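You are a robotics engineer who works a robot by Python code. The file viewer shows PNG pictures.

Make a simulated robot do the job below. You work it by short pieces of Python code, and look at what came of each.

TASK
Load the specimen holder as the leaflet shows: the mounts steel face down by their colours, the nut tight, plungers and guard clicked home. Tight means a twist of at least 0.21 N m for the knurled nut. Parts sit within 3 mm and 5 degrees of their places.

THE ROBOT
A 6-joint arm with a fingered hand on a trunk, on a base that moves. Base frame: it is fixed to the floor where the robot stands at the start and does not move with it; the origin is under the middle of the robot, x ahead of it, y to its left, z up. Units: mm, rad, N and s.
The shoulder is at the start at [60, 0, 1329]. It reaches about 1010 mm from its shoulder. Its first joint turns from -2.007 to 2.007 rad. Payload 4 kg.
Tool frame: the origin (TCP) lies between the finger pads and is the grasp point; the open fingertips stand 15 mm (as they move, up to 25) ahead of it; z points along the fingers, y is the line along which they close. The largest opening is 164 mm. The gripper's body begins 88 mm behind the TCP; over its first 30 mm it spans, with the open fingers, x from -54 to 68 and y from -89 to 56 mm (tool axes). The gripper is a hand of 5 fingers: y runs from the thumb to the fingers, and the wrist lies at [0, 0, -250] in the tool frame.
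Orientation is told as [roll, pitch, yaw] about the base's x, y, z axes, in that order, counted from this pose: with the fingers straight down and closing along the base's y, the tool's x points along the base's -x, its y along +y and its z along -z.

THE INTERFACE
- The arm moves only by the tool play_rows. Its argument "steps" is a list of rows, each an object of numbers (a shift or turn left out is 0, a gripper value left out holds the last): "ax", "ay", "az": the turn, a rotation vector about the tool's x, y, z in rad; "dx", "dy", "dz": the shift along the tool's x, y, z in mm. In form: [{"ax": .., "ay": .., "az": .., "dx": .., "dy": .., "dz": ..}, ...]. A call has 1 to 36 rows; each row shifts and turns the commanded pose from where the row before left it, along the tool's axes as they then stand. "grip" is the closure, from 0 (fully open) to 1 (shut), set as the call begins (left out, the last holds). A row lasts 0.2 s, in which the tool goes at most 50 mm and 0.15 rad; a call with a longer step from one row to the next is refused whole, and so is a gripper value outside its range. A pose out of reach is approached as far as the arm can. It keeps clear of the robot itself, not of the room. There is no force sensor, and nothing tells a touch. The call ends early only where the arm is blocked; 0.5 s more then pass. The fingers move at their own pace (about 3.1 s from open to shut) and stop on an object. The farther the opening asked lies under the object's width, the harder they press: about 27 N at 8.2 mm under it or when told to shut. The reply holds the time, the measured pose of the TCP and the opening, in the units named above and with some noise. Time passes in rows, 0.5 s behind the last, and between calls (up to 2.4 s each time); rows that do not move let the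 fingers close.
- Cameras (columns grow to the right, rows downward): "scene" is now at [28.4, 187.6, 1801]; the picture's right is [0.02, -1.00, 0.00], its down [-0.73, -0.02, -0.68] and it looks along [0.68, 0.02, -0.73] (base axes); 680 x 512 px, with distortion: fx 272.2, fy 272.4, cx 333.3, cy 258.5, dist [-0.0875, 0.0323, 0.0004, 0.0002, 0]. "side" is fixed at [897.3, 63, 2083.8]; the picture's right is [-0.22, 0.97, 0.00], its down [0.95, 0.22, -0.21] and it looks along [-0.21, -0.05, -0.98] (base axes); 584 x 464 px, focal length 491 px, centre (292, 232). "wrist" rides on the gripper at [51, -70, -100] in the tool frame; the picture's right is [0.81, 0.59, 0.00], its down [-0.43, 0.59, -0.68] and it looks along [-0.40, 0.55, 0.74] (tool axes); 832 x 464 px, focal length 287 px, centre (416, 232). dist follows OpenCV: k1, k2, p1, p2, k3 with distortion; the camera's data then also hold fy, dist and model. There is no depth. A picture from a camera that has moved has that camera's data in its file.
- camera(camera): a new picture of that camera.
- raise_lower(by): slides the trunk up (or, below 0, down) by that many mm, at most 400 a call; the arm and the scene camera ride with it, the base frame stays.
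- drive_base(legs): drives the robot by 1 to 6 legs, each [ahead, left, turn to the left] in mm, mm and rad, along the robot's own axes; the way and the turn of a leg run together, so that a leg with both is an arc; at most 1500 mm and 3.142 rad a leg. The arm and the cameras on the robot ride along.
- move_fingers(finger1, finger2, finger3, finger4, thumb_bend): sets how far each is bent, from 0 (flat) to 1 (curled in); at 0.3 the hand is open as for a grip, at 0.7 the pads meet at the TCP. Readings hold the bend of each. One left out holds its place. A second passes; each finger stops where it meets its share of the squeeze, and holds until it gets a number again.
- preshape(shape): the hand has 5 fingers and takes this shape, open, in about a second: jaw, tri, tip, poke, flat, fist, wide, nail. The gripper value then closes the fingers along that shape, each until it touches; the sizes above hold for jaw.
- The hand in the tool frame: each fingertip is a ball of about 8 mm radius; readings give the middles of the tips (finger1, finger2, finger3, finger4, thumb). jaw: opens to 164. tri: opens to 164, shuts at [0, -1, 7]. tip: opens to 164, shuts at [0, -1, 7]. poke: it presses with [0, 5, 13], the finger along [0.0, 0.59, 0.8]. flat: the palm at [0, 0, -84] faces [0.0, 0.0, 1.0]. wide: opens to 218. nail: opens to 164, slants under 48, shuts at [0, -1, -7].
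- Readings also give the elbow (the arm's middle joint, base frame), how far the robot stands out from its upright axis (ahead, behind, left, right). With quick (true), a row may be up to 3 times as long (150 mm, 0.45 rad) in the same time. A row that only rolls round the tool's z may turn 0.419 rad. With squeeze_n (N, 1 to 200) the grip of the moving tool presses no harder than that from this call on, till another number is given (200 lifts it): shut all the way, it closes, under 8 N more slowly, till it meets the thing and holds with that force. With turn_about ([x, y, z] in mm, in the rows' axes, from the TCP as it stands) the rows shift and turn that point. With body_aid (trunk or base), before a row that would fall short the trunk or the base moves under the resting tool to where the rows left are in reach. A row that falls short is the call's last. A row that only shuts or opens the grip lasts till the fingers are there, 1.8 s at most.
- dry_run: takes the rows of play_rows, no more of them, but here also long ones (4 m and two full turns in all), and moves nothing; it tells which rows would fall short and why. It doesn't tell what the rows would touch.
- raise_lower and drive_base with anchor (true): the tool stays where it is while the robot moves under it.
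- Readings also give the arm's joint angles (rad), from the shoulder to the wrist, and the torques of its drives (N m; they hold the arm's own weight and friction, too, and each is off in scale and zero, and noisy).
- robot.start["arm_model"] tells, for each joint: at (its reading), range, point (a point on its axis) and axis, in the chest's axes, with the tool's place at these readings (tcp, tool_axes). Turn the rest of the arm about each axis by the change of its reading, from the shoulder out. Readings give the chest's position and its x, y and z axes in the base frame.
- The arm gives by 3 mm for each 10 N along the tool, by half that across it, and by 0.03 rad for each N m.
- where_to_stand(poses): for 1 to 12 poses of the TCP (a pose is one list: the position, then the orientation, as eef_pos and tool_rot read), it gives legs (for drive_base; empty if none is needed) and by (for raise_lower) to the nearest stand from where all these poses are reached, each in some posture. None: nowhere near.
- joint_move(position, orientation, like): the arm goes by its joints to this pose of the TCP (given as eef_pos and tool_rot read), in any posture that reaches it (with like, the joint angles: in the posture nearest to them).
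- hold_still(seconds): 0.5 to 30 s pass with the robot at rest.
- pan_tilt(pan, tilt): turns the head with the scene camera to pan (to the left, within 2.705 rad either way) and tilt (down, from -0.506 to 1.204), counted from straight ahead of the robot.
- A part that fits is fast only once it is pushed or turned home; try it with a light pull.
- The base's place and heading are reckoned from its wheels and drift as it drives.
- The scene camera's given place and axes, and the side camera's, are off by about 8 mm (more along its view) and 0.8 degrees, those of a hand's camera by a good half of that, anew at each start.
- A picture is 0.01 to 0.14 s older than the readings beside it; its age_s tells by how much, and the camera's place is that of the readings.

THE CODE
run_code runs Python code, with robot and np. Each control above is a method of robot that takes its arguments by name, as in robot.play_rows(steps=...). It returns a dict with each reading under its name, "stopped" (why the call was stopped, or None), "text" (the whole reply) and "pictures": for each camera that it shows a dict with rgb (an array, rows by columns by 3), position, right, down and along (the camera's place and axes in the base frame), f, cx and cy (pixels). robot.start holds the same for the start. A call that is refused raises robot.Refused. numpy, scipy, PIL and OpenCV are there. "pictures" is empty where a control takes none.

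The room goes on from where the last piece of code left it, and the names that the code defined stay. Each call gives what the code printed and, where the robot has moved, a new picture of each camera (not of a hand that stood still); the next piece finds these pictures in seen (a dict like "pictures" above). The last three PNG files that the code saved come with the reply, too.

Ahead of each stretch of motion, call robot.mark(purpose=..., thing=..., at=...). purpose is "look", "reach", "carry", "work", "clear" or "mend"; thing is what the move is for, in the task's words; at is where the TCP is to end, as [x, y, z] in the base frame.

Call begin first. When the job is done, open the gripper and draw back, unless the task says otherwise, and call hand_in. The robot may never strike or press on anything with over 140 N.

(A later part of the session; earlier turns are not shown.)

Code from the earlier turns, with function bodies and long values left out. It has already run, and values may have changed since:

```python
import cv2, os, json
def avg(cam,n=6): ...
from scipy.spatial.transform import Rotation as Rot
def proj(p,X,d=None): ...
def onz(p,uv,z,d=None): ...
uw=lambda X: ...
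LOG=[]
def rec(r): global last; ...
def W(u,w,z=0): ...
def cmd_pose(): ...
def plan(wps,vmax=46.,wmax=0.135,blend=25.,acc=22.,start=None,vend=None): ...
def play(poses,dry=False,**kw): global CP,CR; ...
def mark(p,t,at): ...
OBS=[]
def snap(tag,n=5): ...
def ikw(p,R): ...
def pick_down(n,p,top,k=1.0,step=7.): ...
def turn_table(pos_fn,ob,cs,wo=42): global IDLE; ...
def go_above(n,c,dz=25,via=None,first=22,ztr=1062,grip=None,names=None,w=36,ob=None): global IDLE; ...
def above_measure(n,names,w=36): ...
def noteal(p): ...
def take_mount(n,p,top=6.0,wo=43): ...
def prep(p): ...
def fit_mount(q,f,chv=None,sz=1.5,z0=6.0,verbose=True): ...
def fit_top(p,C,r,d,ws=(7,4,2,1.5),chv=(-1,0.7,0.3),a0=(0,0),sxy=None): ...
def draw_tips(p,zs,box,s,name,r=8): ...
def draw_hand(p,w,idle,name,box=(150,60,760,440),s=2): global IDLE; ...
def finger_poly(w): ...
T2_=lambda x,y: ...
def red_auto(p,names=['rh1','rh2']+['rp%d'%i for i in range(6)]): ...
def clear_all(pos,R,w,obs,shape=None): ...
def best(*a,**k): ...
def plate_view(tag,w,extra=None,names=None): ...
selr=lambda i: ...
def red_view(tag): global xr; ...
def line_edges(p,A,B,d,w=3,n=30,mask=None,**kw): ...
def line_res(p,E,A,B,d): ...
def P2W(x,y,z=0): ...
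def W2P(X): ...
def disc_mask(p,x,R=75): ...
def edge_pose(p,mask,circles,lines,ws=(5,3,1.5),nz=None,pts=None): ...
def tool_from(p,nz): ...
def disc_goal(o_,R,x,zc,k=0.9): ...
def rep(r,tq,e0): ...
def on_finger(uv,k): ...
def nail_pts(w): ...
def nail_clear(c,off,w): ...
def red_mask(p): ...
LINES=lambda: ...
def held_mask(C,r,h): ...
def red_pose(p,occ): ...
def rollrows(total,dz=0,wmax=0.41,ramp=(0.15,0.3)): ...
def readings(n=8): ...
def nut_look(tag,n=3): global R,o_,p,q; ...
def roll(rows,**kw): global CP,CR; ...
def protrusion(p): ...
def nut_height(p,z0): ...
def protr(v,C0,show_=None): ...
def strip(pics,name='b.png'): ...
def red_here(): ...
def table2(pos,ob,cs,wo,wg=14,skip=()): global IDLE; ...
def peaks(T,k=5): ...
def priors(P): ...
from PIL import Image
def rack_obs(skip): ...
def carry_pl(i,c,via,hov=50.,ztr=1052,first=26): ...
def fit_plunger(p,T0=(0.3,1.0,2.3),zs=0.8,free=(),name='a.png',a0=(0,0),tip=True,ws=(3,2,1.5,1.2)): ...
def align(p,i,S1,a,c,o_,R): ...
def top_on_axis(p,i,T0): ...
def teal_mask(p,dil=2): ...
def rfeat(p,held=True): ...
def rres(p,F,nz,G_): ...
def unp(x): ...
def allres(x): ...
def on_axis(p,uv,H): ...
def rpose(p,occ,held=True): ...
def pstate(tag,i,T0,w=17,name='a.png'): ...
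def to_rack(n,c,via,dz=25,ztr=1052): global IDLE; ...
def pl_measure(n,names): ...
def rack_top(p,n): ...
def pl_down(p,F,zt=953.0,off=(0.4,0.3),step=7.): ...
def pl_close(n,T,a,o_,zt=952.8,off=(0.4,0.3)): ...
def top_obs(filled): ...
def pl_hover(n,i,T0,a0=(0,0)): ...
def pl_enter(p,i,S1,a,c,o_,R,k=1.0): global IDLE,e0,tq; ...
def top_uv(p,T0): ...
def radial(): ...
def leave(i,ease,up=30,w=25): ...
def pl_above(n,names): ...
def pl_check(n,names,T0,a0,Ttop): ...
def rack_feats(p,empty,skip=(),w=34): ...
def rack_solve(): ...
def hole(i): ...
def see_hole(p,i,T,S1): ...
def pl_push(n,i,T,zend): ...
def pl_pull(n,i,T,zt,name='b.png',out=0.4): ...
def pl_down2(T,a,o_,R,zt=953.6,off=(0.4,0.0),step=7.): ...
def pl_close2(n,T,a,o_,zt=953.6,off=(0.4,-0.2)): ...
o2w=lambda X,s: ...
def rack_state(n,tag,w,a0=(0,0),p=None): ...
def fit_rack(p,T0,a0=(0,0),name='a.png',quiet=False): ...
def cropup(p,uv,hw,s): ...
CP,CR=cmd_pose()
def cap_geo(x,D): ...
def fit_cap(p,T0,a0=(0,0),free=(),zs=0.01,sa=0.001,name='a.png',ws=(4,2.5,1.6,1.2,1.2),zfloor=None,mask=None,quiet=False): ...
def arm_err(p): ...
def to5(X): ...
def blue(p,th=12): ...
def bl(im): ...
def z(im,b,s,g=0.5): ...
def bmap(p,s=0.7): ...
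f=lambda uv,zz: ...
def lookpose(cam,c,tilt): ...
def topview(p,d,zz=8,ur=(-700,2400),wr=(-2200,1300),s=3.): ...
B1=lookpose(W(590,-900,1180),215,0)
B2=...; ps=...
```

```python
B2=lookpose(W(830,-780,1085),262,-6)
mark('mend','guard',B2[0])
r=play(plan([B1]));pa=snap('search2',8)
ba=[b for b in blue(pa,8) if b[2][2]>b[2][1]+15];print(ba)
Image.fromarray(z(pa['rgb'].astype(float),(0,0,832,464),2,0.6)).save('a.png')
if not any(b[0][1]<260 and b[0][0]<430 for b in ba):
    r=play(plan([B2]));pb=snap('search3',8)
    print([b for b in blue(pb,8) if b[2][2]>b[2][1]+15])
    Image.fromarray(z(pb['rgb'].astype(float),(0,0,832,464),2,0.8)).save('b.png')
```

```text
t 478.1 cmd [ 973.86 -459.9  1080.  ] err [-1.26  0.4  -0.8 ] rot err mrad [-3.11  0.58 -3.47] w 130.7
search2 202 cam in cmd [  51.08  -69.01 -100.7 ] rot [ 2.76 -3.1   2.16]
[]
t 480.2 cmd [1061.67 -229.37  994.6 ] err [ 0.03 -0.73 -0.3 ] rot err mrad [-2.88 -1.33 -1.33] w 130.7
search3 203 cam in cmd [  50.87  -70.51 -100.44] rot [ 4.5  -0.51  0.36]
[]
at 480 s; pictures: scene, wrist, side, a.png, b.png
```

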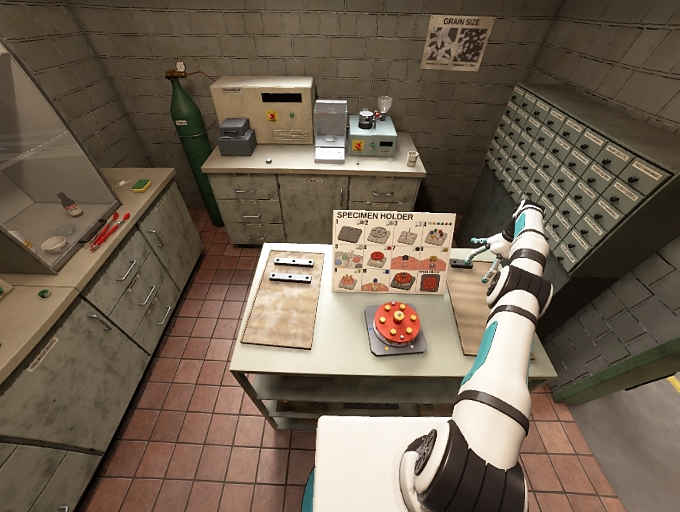

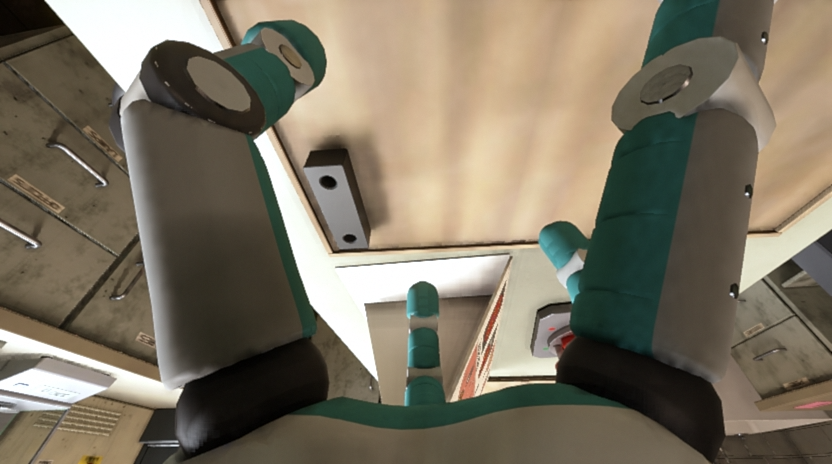

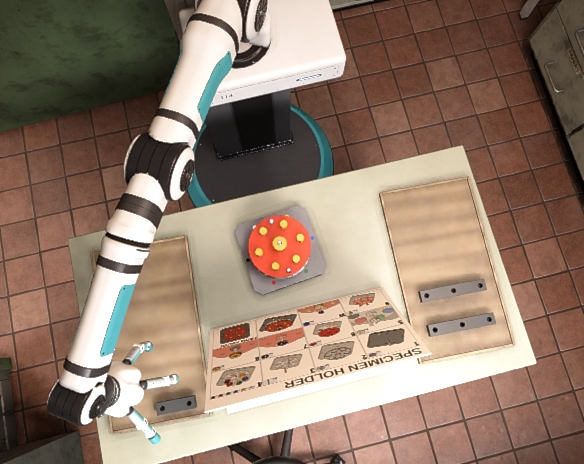

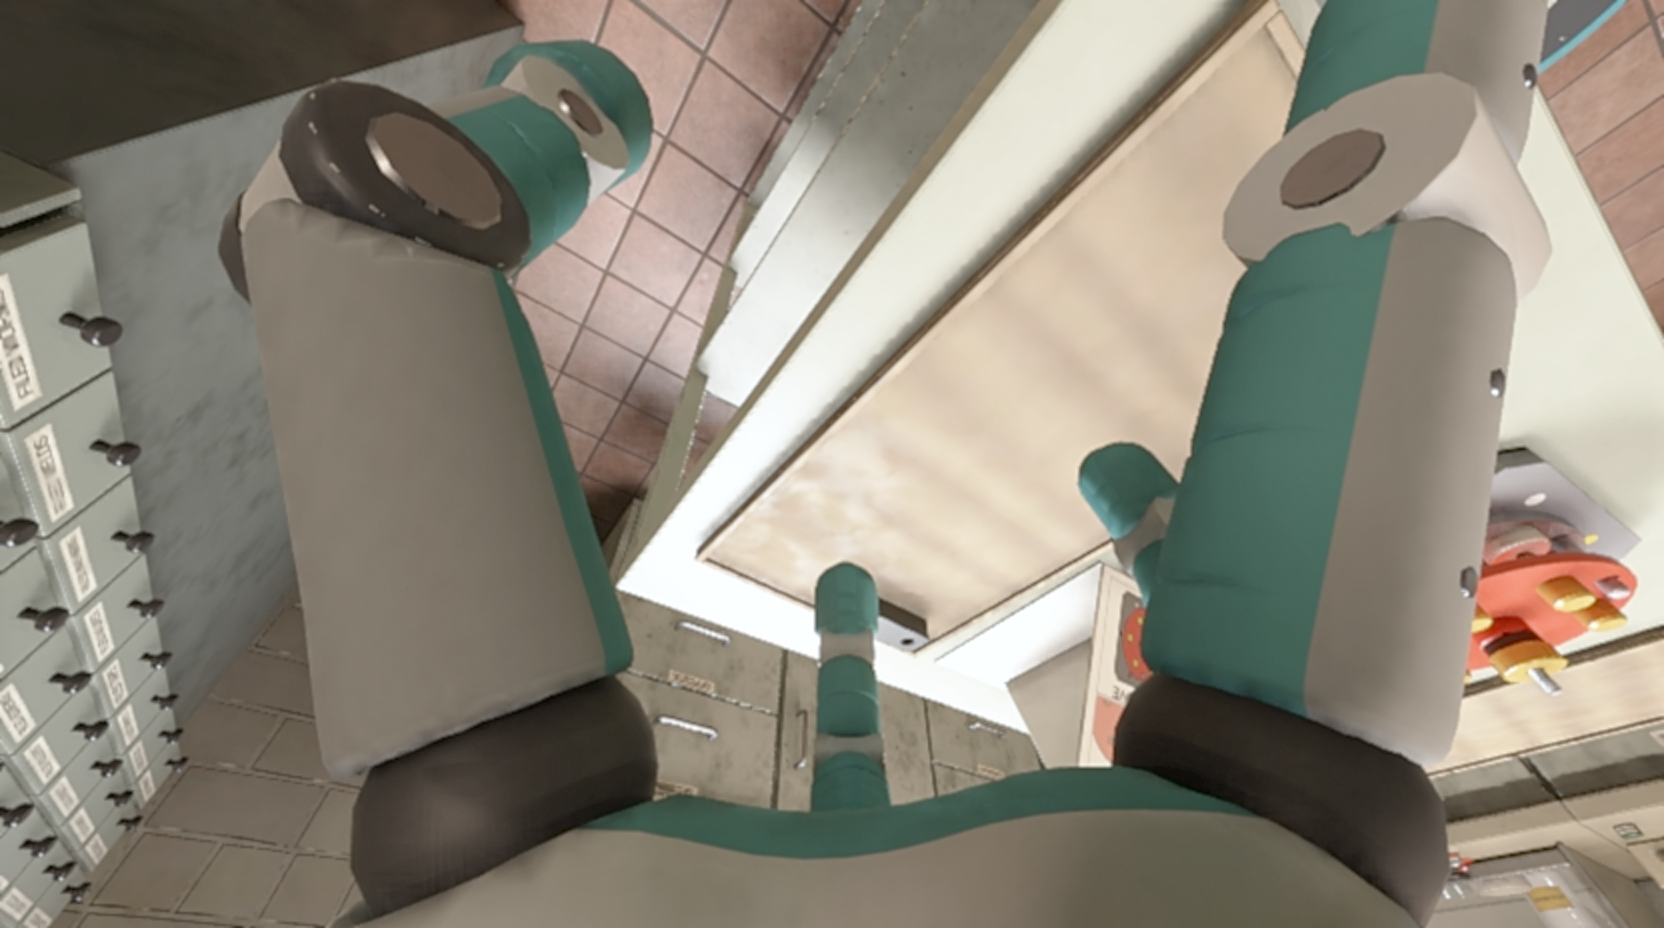

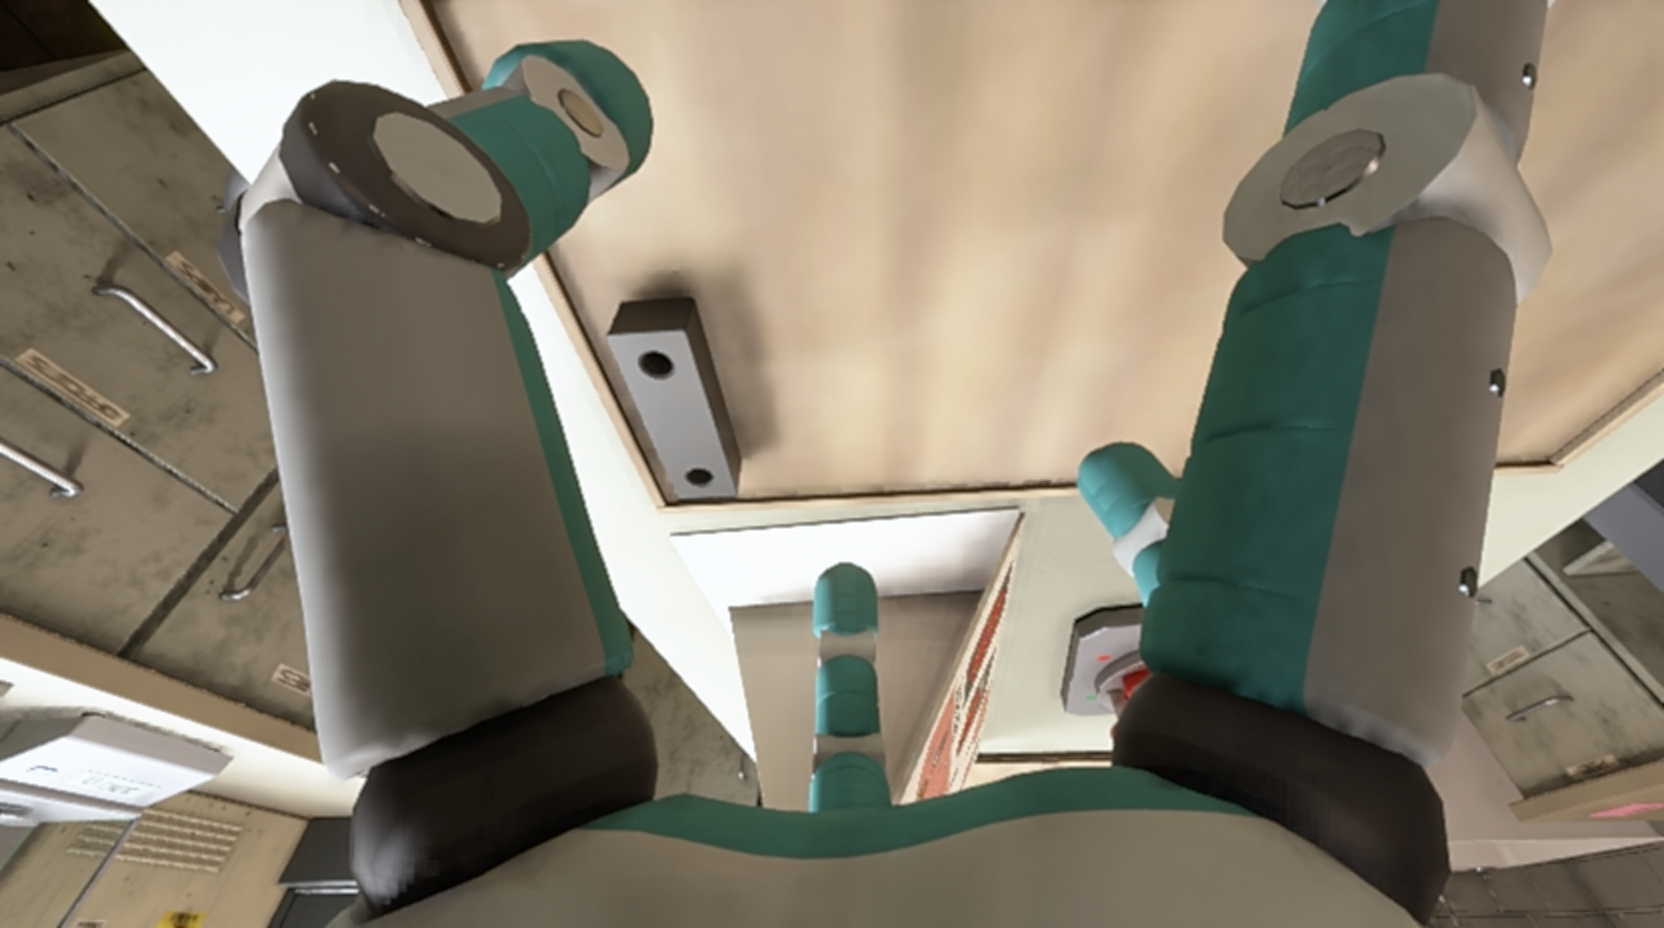

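```python
HEAD=[]
def headlook(pan,tilt,name,n=12):
    r=rec(robot.pan_tilt(pan=pan,tilt=tilt));q=avg('scene',n);HEAD.append(q)
    print(name,q['position'],[b for b in blue(q,3) if b[2][2]>b[2][1]+8])
    Image.fromarray(z(q['rgb'].astype(float),(0,0,680,512),2.2,0.6)).save(name);return q
mark('mend','guard',CP)
q=headlook(-1.75,0.85,'a.png')
```

```text
a.png [ 150.4 -150.4 1728. ] [([352.0, 20.3], 7, [77.0, 90.0, 110.0]), ([376.1, 24.4], 35, [40.0, 37.0, 51.0]), ([265.5, 34.4], 168, [68.0, 80.0, 94.0]), ([206.6, 119.1], 135, [98.0, 136.0, 175.0]), ([220.4, 133.7], 118, [82.0, 101.0, 127.0])]
at 482 s; pictures: scene, wrist, side, a.png
```

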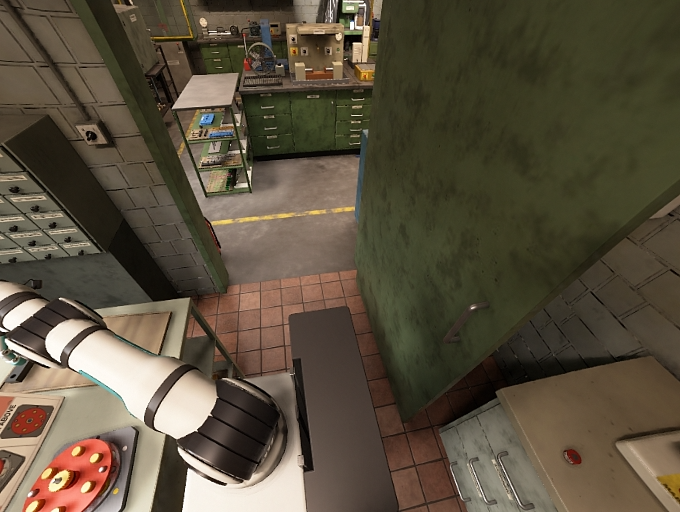

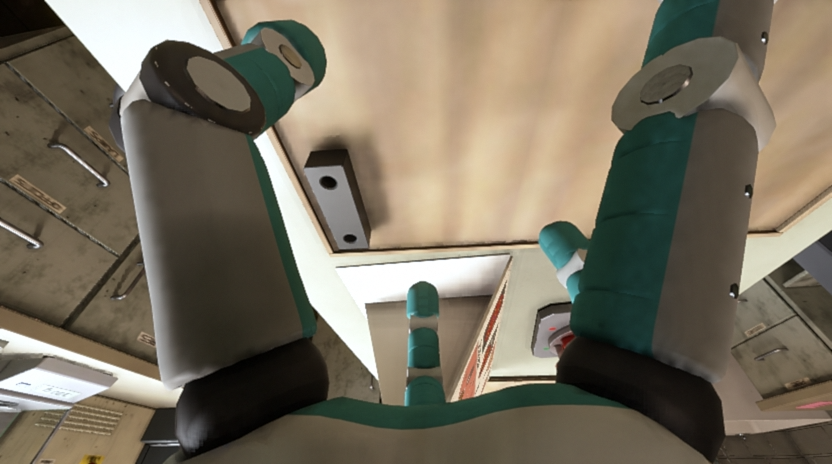

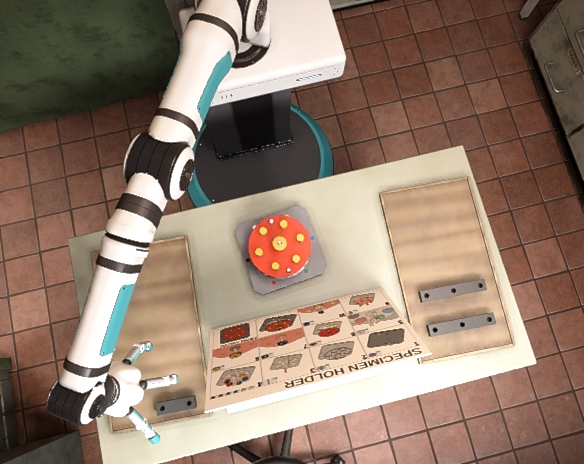

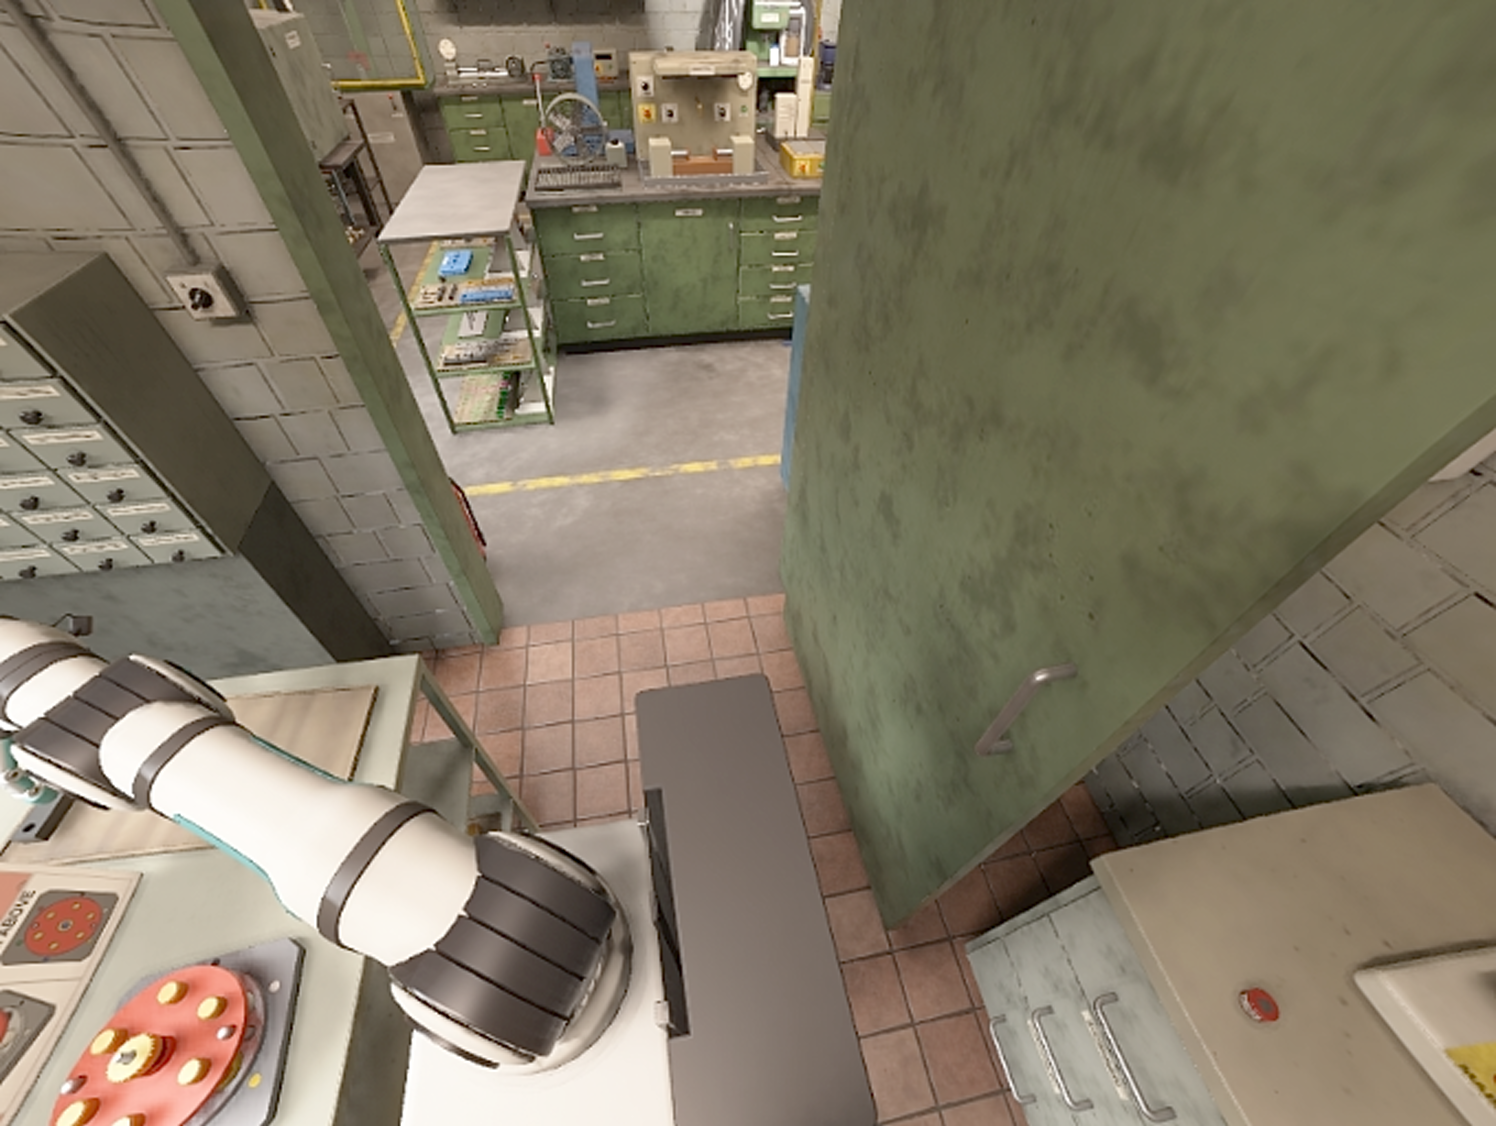

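```python
Image.fromarray(z(q['rgb'].astype(float),(180,130,380,310),7,0.6)).save('a.png')
v=bmap(q,0.6)
Image.fromarray(cv2.resize(np.clip(100+v*900,0,255).astype(np.uint8),None,fx=2.3,fy=2.3,interpolation=cv2.INTER_NEAREST)).save('b.png')
print(q['rgb'][152:160,353:362].tolist())
print(uw(onz(q,np.array([357.5,156]),8)))
```

```text
[[[12, 9, 6], [10, 7, 4], [11, 8, 5], [10, 8, 5], [10, 8, 6], [8, 7, 5], [0, 2, 2], [55, 65, 67], [57, 71, 74]], [[11, 6, 1], [11, 6, 2], [9, 5, 1], [9, 6, 3], [8, 5, 4], [6, 5, 4], [0, 2, 3], [56, 66, 68], [57, 72, 74]], [[49, 40, 32], [48, 40, 34], [40, 33, 30], [27, 23, 24], [19, 17, 20], [20, 20, 24], [14, 18, 22], [55, 66, 70], [56, 71, 75]], [[77, 65, 54], [68, 57, 50], [65, 58, 56], [71, 68, 74], [73, 73, 84], [70, 71, 83], [65, 71, 80], [59, 70, 77], [55, 71, 75]], [[89, 74, 61], [90, 76, 66], [73, 64, 62], [56, 51, 58], [50, 48, 59], [51, 50, 62], [52, 57, 66], [56, 68, 74], [55, 71, 75]], [[110, 92, 78], [111, 94, 81], [100, 86, 78], [87, 76, 73], [77, 67, 67], [88, 81, 82], [81, 81, 83], [57, 66, 69], [56, 71, 75]], [[120, 101, 85], [123, 103, 88], [125, 106, 92], [126, 108, 95], [125, 108, 96], [125, 111, 101], [112, 107, 102], [57, 65, 65], [58, 72, 75]], [[120, 99, 82], [120, 99, 82], [123, 102, 85], [128, 107, 90], [132, 112, 96], [133, 117, 103], [105, 99, 92], [57, 64, 63], [60, 74, 76]]]
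[ -824.93 -3343.22     8.  ]
at 482 s; pictures: a.png, b.png
```

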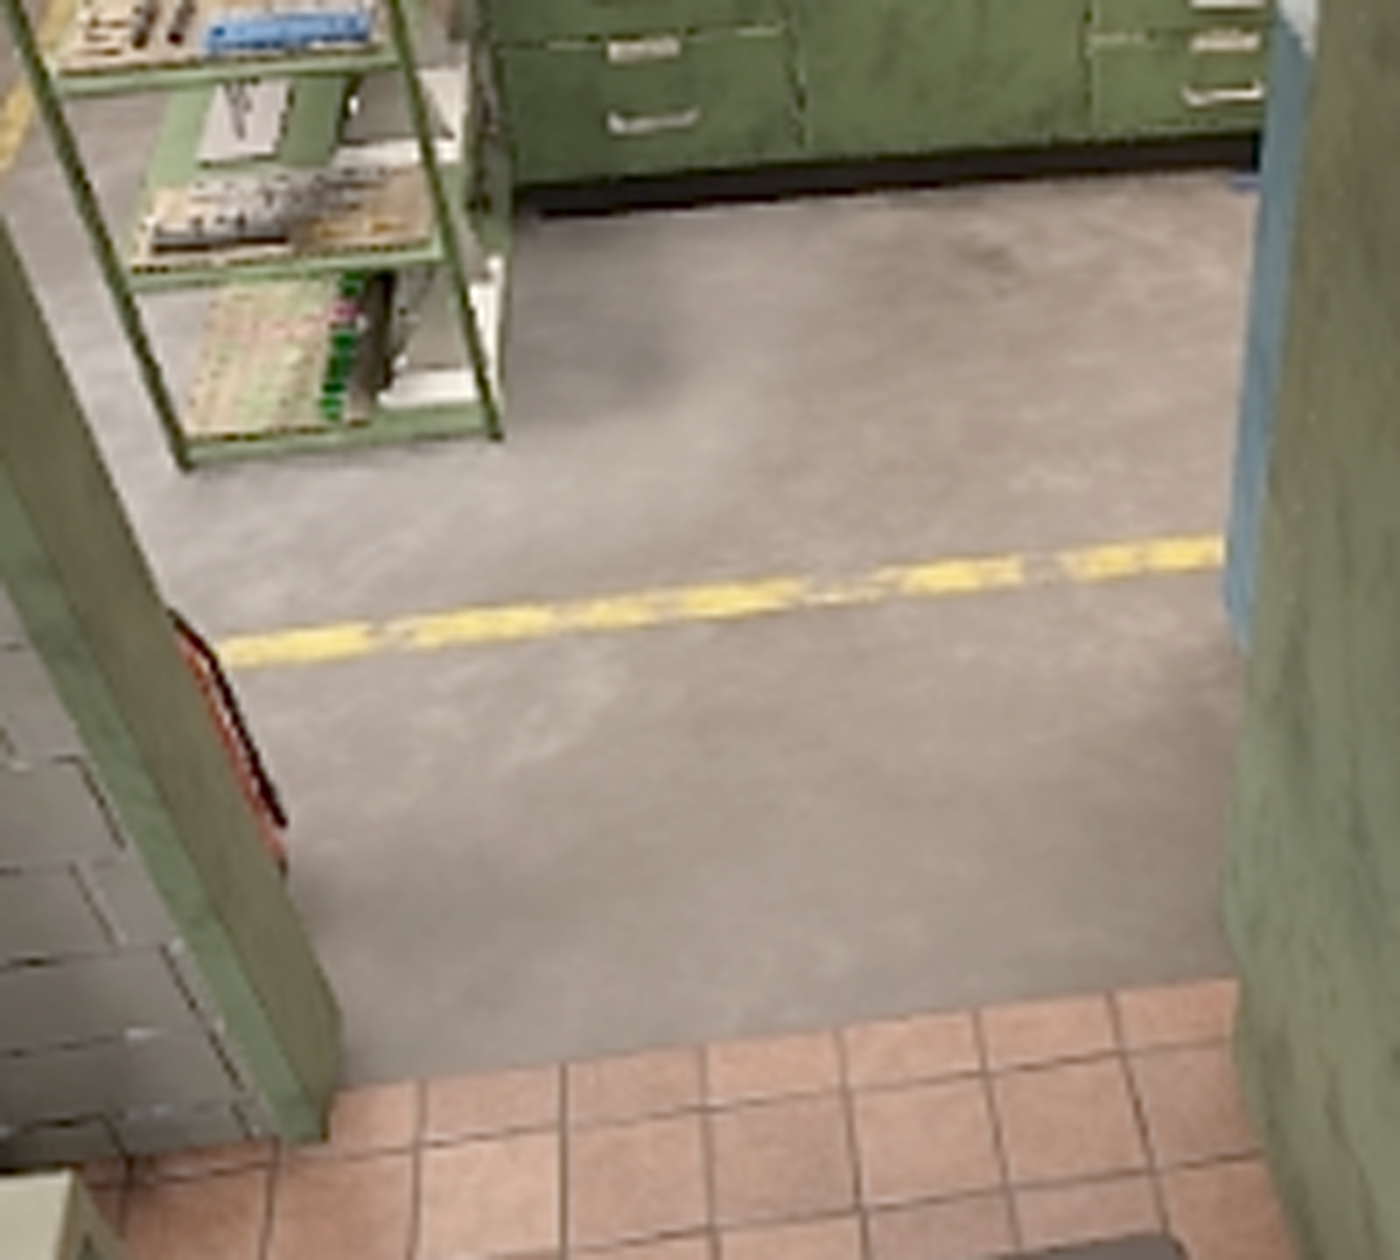

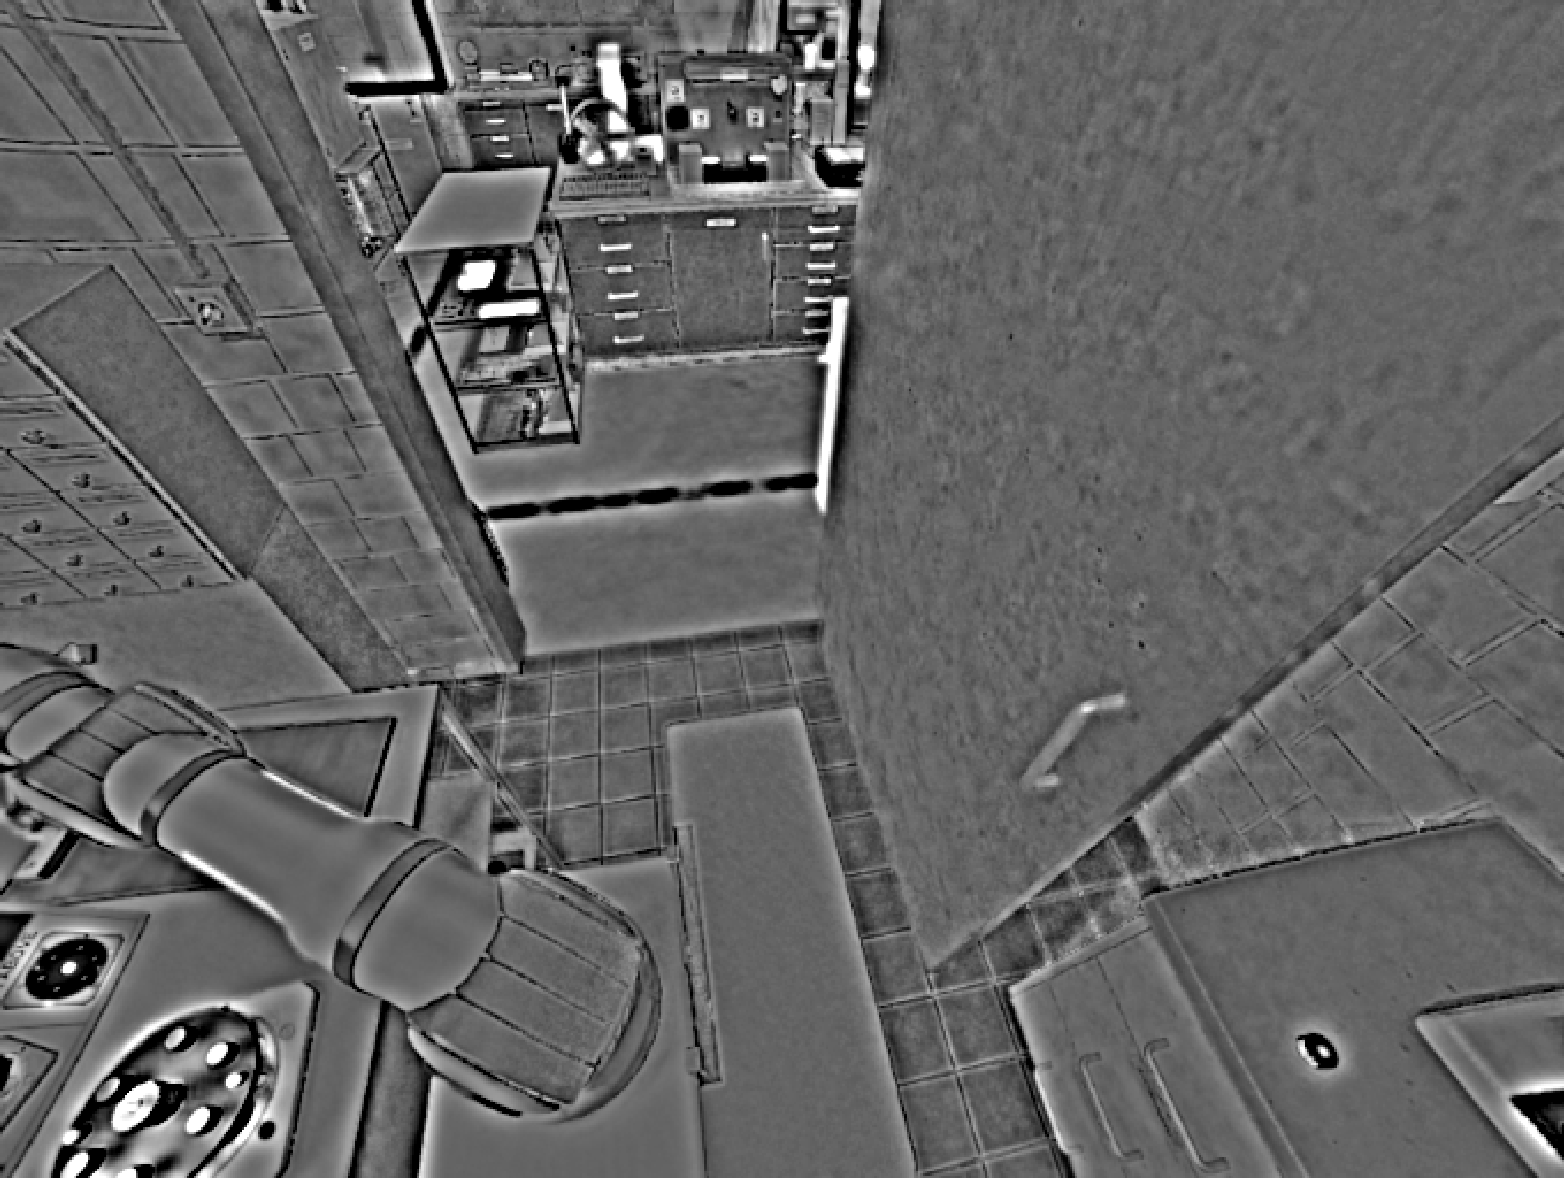

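```python
Lp,LR=lookpose(W(1020,-680,1465),337,66)
print(uw(Lp),uw(Lp-250*LR[:,2]))
M=lookpose(W(900,-760,1280),305,25)
print(uw(M[0]),uw(M[0]-250*M[1][:,2]))
ps=plan([(M[0],M[1],100),(Lp,LR)]);play(ps,dry=True)
B=(Lp,LR);Rc=B[1]@np.array([[0.81,-0.43,-0.40],[0.59,0.59,0.55],[0,-0.68,0.74]]);q_=dict(position=B[0]+B[1]@[51,-70,-100.],right=Rc[:,0],down=Rc[:,1],along=Rc[:,2],f=287,cx=416,cy=232)
for u in (1030,1400,1800,2200): print(u,proj(q_,np.array([W(u,w,0) for w in (-1250,-800,-300,200,700)])).round().tolist())
print(LOG[-1]['joint angles'],LOG[-1]["joints allow a turn about the tool's z of"])
```

```text
[1071.67 -701.92 1345.21] [ 861.44 -612.68 1446.89]
[ 879.23 -730.32 1152.77] [ 818.62 -643.77 1379.34]
16 would fall short: row 7, 8, 9, 11, 12, 13, 14, 15 (row 7: joint 6 at its end (1 is at the shoulder); short by 25.0 mm and 0.14 rad; another posture of the arm reaches the last pose; with body_aid the robot looks for a place from which the rows are in reach)

1030 [[520.0, 305.0], [438.0, 342.0], [337.0, 389.0], [224.0, 441.0], [94.0, 501.0]]
1400 [[485.0, 241.0], [409.0, 273.0], [316.0, 311.0], [212.0, 354.0], [96.0, 402.0]]
1800 [[453.0, 184.0], [382.0, 210.0], [296.0, 242.0], [202.0, 277.0], [97.0, 316.0]]
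2200 [[426.0, 136.0], [360.0, 158.0], [280.0, 185.0], [193.0, 214.0], [98.0, 246.0]]
Traceback (most recent call last):
  File "code297", line 8, in <module>
    print(LOG[-1]['joint angles'],LOG[-1]["joints allow a turn about the tool's z of"])
                                  ~~~~~~~^^^^^^^^^^^^^^^^^^^^^^^^^^^^^^^^^^^^^^^^^^^^^
KeyError: "joints allow a turn about the tool's z of"
at 482 s; pictures: scene, wrist, side
```

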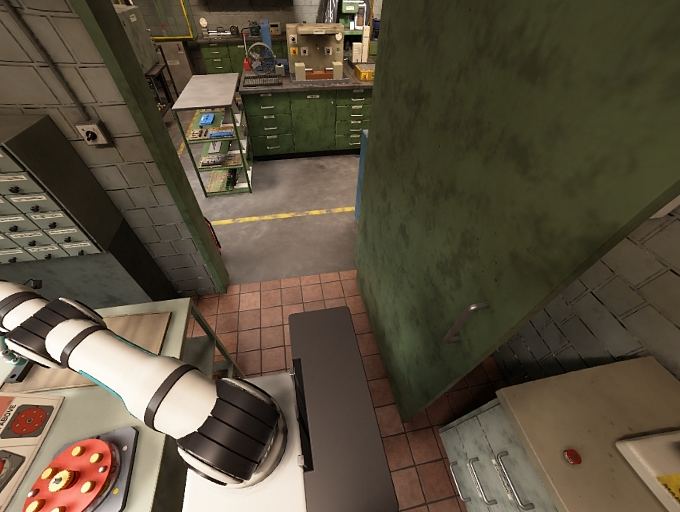

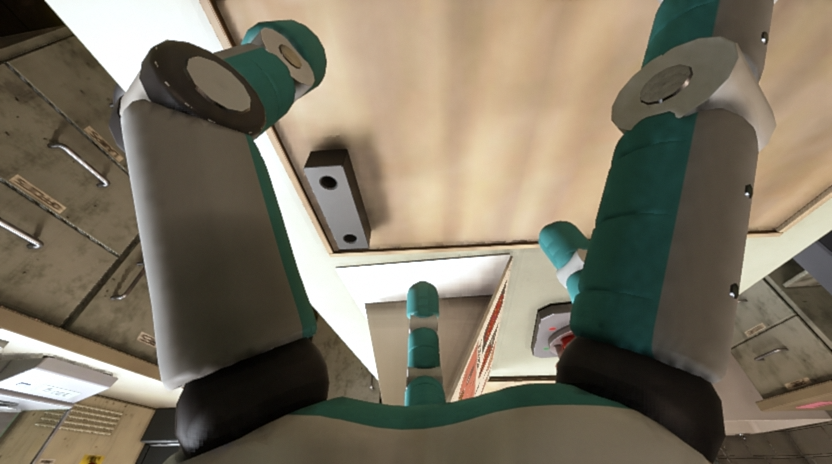

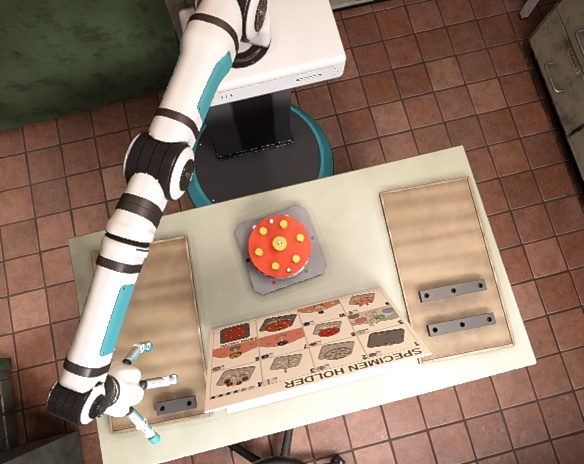

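```python
def camq(B):
    Rc=B[1]@np.array([[0.81,-0.43,-0.40],[0.59,0.59,0.55],[0,-0.68,0.74]]);return dict(position=B[0]+B[1]@[51,-70,-100.],right=Rc[:,0],down=Rc[:,1],along=Rc[:,2],f=287,cx=416,cy=232)
def look2(cam,c,t,fw,b=0):
    _,R=lookpose(cam,c,t);ax=np.cross([0,0,-1.],W(np.cos(np.radians(b)),np.sin(np.radians(b)),0));R=Rot.from_rotvec(ax*np.radians(fw)).as_matrix()@R
    return cam-R@np.array([51,-70,-100.]),R
for cam,c,t,fw in [((950,-660,1440),265,24,24),((950,-640,1440),255,24,24)]:
    L=look2(W(*cam),c,t,fw);print(uw(L[0]),uw(L[0]-250*L[1][:,2]))
    M=look2(W(860,-800,1250),c,8,12)
    ps=plan([(M[0],M[1],100),L]);play(ps,dry=True)
    for u in (1150,1400,1800,2200): print(u,proj(camq(L),np.array([W(u,w,0) for w in (-1250,-800,-300,200,700)])).round().tolist())
    print([uw(a).round().tolist() for a,b in ps])
```

```text
[1004.55 -621.7  1325.73] [ 919.76 -520.4  1537.97]
11 would fall short: row 5, 6, 7, 8, 9, 10, 11 (row 5: the arm is stretched; short by 11.0 mm and 0.017 rad; the last pose is in reach with the trunk moved by 200.0 mm; with body_aid the robot looks for a place from which the rows are in reach)

1150 [[505.0, -34.0], [504.0, 93.0], [503.0, 203.0], [502.0, 291.0], [501.0, 363.0]]
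1400 [[445.0, -15.0], [450.0, 100.0], [454.0, 203.0], [458.0, 285.0], [461.0, 354.0]]
1800 [[366.0, 10.0], [378.0, 110.0], [389.0, 202.0], [398.0, 277.0], [406.0, 341.0]]
2200 [[304.0, 29.0], [320.0, 118.0], [335.0, 201.0], [348.0, 270.0], [359.0, 330.0]]
[[848.0, -688.0, 1008.0], [858.0, -698.0, 1040.0], [870.0, -709.0, 1080.0], [885.0, -714.0, 1120.0], [903.0, -709.0, 1159.0], [923.0, -696.0, 1195.0], [943.0, -678.0, 1229.0], [964.0, -659.0, 1262.0], [985.0, -640.0, 1294.0], [1000.0, -626.0, 1318.0], [1005.0, -622.0, 1326.0]]
[1010.58 -602.87 1328.41] [ 941.73 -504.65 1547.76]
11 would fall short: row 3, 4, 5, 6, 7, 8, 9, 10 (row 3: joint 5 at its end (1 is at the shoulder); short by 12.0 mm and 0.017 rad; no clear posture reaches the last pose from here; it does with the base 100.0 mm ahead and 0.0 to the left and the trunk moved by 150.0; it does with the tool turned by [-0.052, -0.506, 0.105] rad about the base axes; with body_aid the robot looks for a place from which the rows are in reach)

1150 [[476.0, -57.0], [496.0, 71.0], [514.0, 183.0], [528.0, 273.0], [540.0, 346.0]]
1400 [[418.0, -24.0], [443.0, 90.0], [465.0, 191.0], [482.0, 274.0], [497.0, 342.0]]
1800 [[346.0, 17.0], [374.0, 114.0], [400.0, 202.0], [421.0, 275.0], [439.0, 338.0]]
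2200 [[290.0, 49.0], [320.0, 133.0], [347.0, 211.0], [371.0, 277.0], [391.0, 334.0]]
[[849.0, -688.0, 1008.0], [861.0, -698.0, 1041.0], [877.0, -710.0, 1081.0], [894.0, -715.0, 1121.0], [913.0, -708.0, 1161.0], [933.0, -692.0, 1198.0], [953.0, -671.0, 1231.0], [972.0, -648.0, 1264.0], [992.0, -625.0, 1297.0], [1006.0, -608.0, 1321.0], [1011.0, -603.0, 1328.0]]
at 482 s; pictures: scene, wrist, side
```

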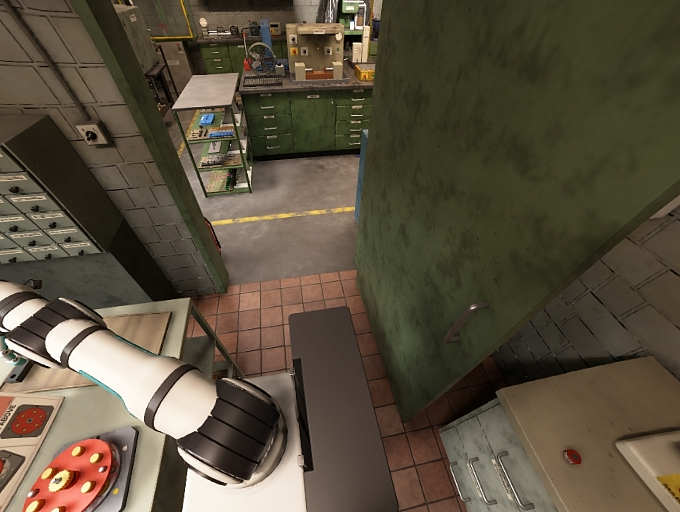

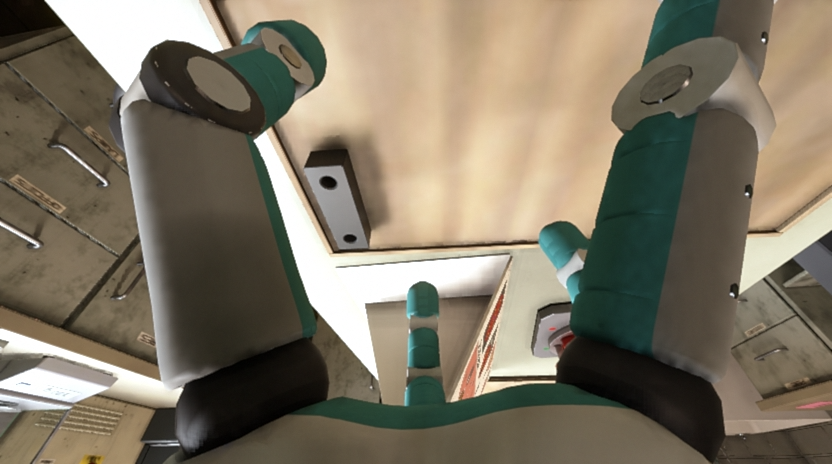

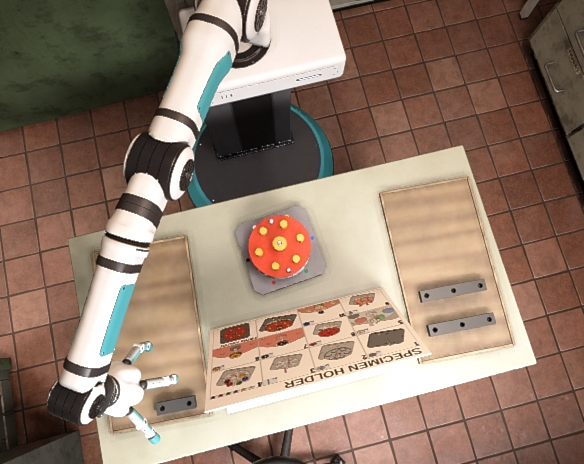

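```python
for cam,c,t,fw in [((935,-680,1460-190),265,22,30),((920,-690,1460-190),265,20,32)]:
    L=look2(W(*cam),c,t,fw);print(uw(L[0]),uw(L[0]-250*L[1][:,2]))
    ps=plan([L]);play(ps,dry=True)
    L=(L[0]+[0,0,190],L[1])
    for u in (1150,1400,1800,2200): print(u,proj(camq(L),np.array([W(u,w,0) for w in (-1250,-800,-300,200,700)])).round().tolist())
```

```text
[1000.82 -637.32 1163.48] [ 891.99 -544.03 1368.3 ]
8 every row is in reach

1150 [[549.0, -54.0], [541.0, 81.0], [534.0, 196.0], [528.0, 285.0], [524.0, 355.0]]
1400 [[483.0, -31.0], [483.0, 89.0], [484.0, 194.0], [484.0, 276.0], [484.0, 343.0]]
1800 [[402.0, -2.0], [410.0, 100.0], [418.0, 191.0], [425.0, 265.0], [430.0, 327.0]]
2200 [[341.0, 19.0], [354.0, 108.0], [366.0, 189.0], [377.0, 256.0], [385.0, 313.0]]
[ 988.99 -643.   1167.37] [ 870.82 -557.82 1370.55]
7 every row is in reach

1150 [[565.0, -74.0], [552.0, 70.0], [542.0, 187.0], [535.0, 276.0], [529.0, 346.0]]
1400 [[495.0, -48.0], [493.0, 78.0], [492.0, 185.0], [490.0, 267.0], [489.0, 333.0]]
1800 [[411.0, -17.0], [419.0, 89.0], [426.0, 181.0], [432.0, 255.0], [436.0, 316.0]]
2200 [[350.0, 6.0], [363.0, 97.0], [375.0, 179.0], [384.0, 246.0], [392.0, 301.0]]
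at 482 s; pictures: scene, wrist, side
```

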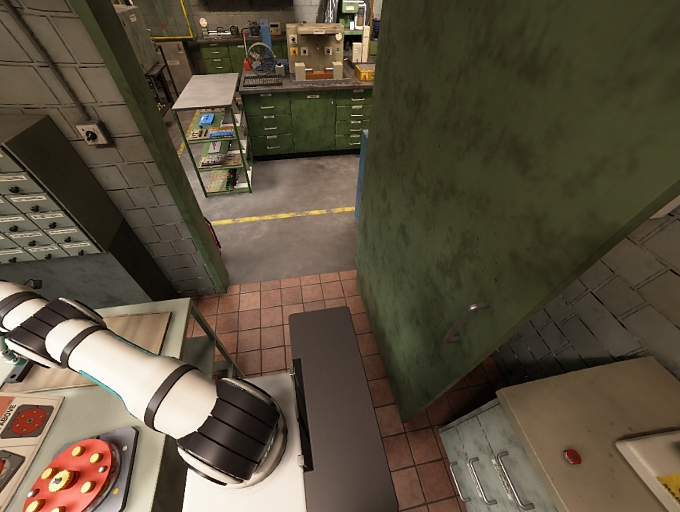

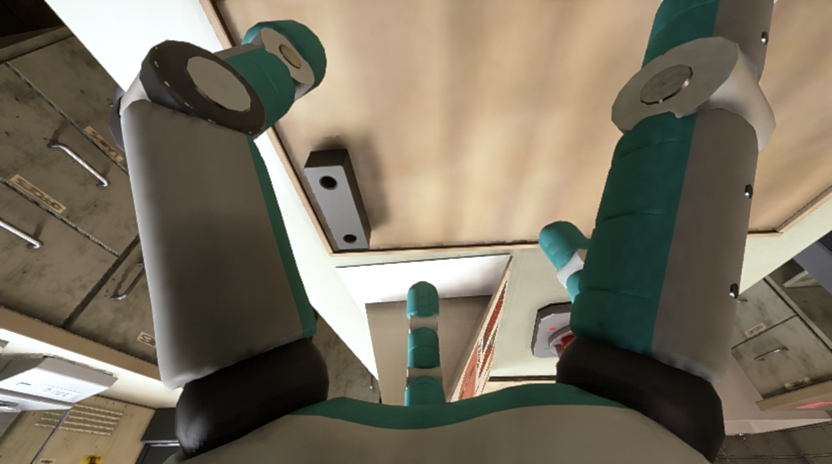

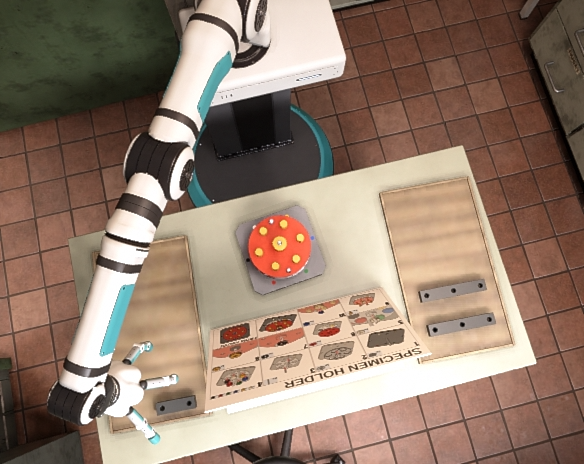

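```python
L=look2(W(935,-680,1460),265,23,30)
mark('mend','guard',L[0])
r=rec(robot.raise_lower(by=190));CP,CR=cmd_pose();print(CP,r['chest position'])
r=play(plan([L]));pa=snap('search4',10)
print([b for b in blue(pa,3) if b[2][2]>b[2][1]+12])
Image.fromarray(z(pa['rgb'].astype(float),(280,0,640,400),3.5,0.55)).save('a.png')
```

```text
[1060.7  -230.51 1184.43] [263.8, -208.0, 1445.7]
t 487.8 cmd [1181.97 -118.16 1352.75] err [ 2.23 -1.84 -1.15] rot err mrad [ 0.71  2.8  -2.22] w 130.7
search4 204 cam in cmd [ 52.65 -72.59 -96.92] rot [-3.13 -1.86  1.12]
[]
at 488 s; pictures: scene, wrist, side, a.png
```

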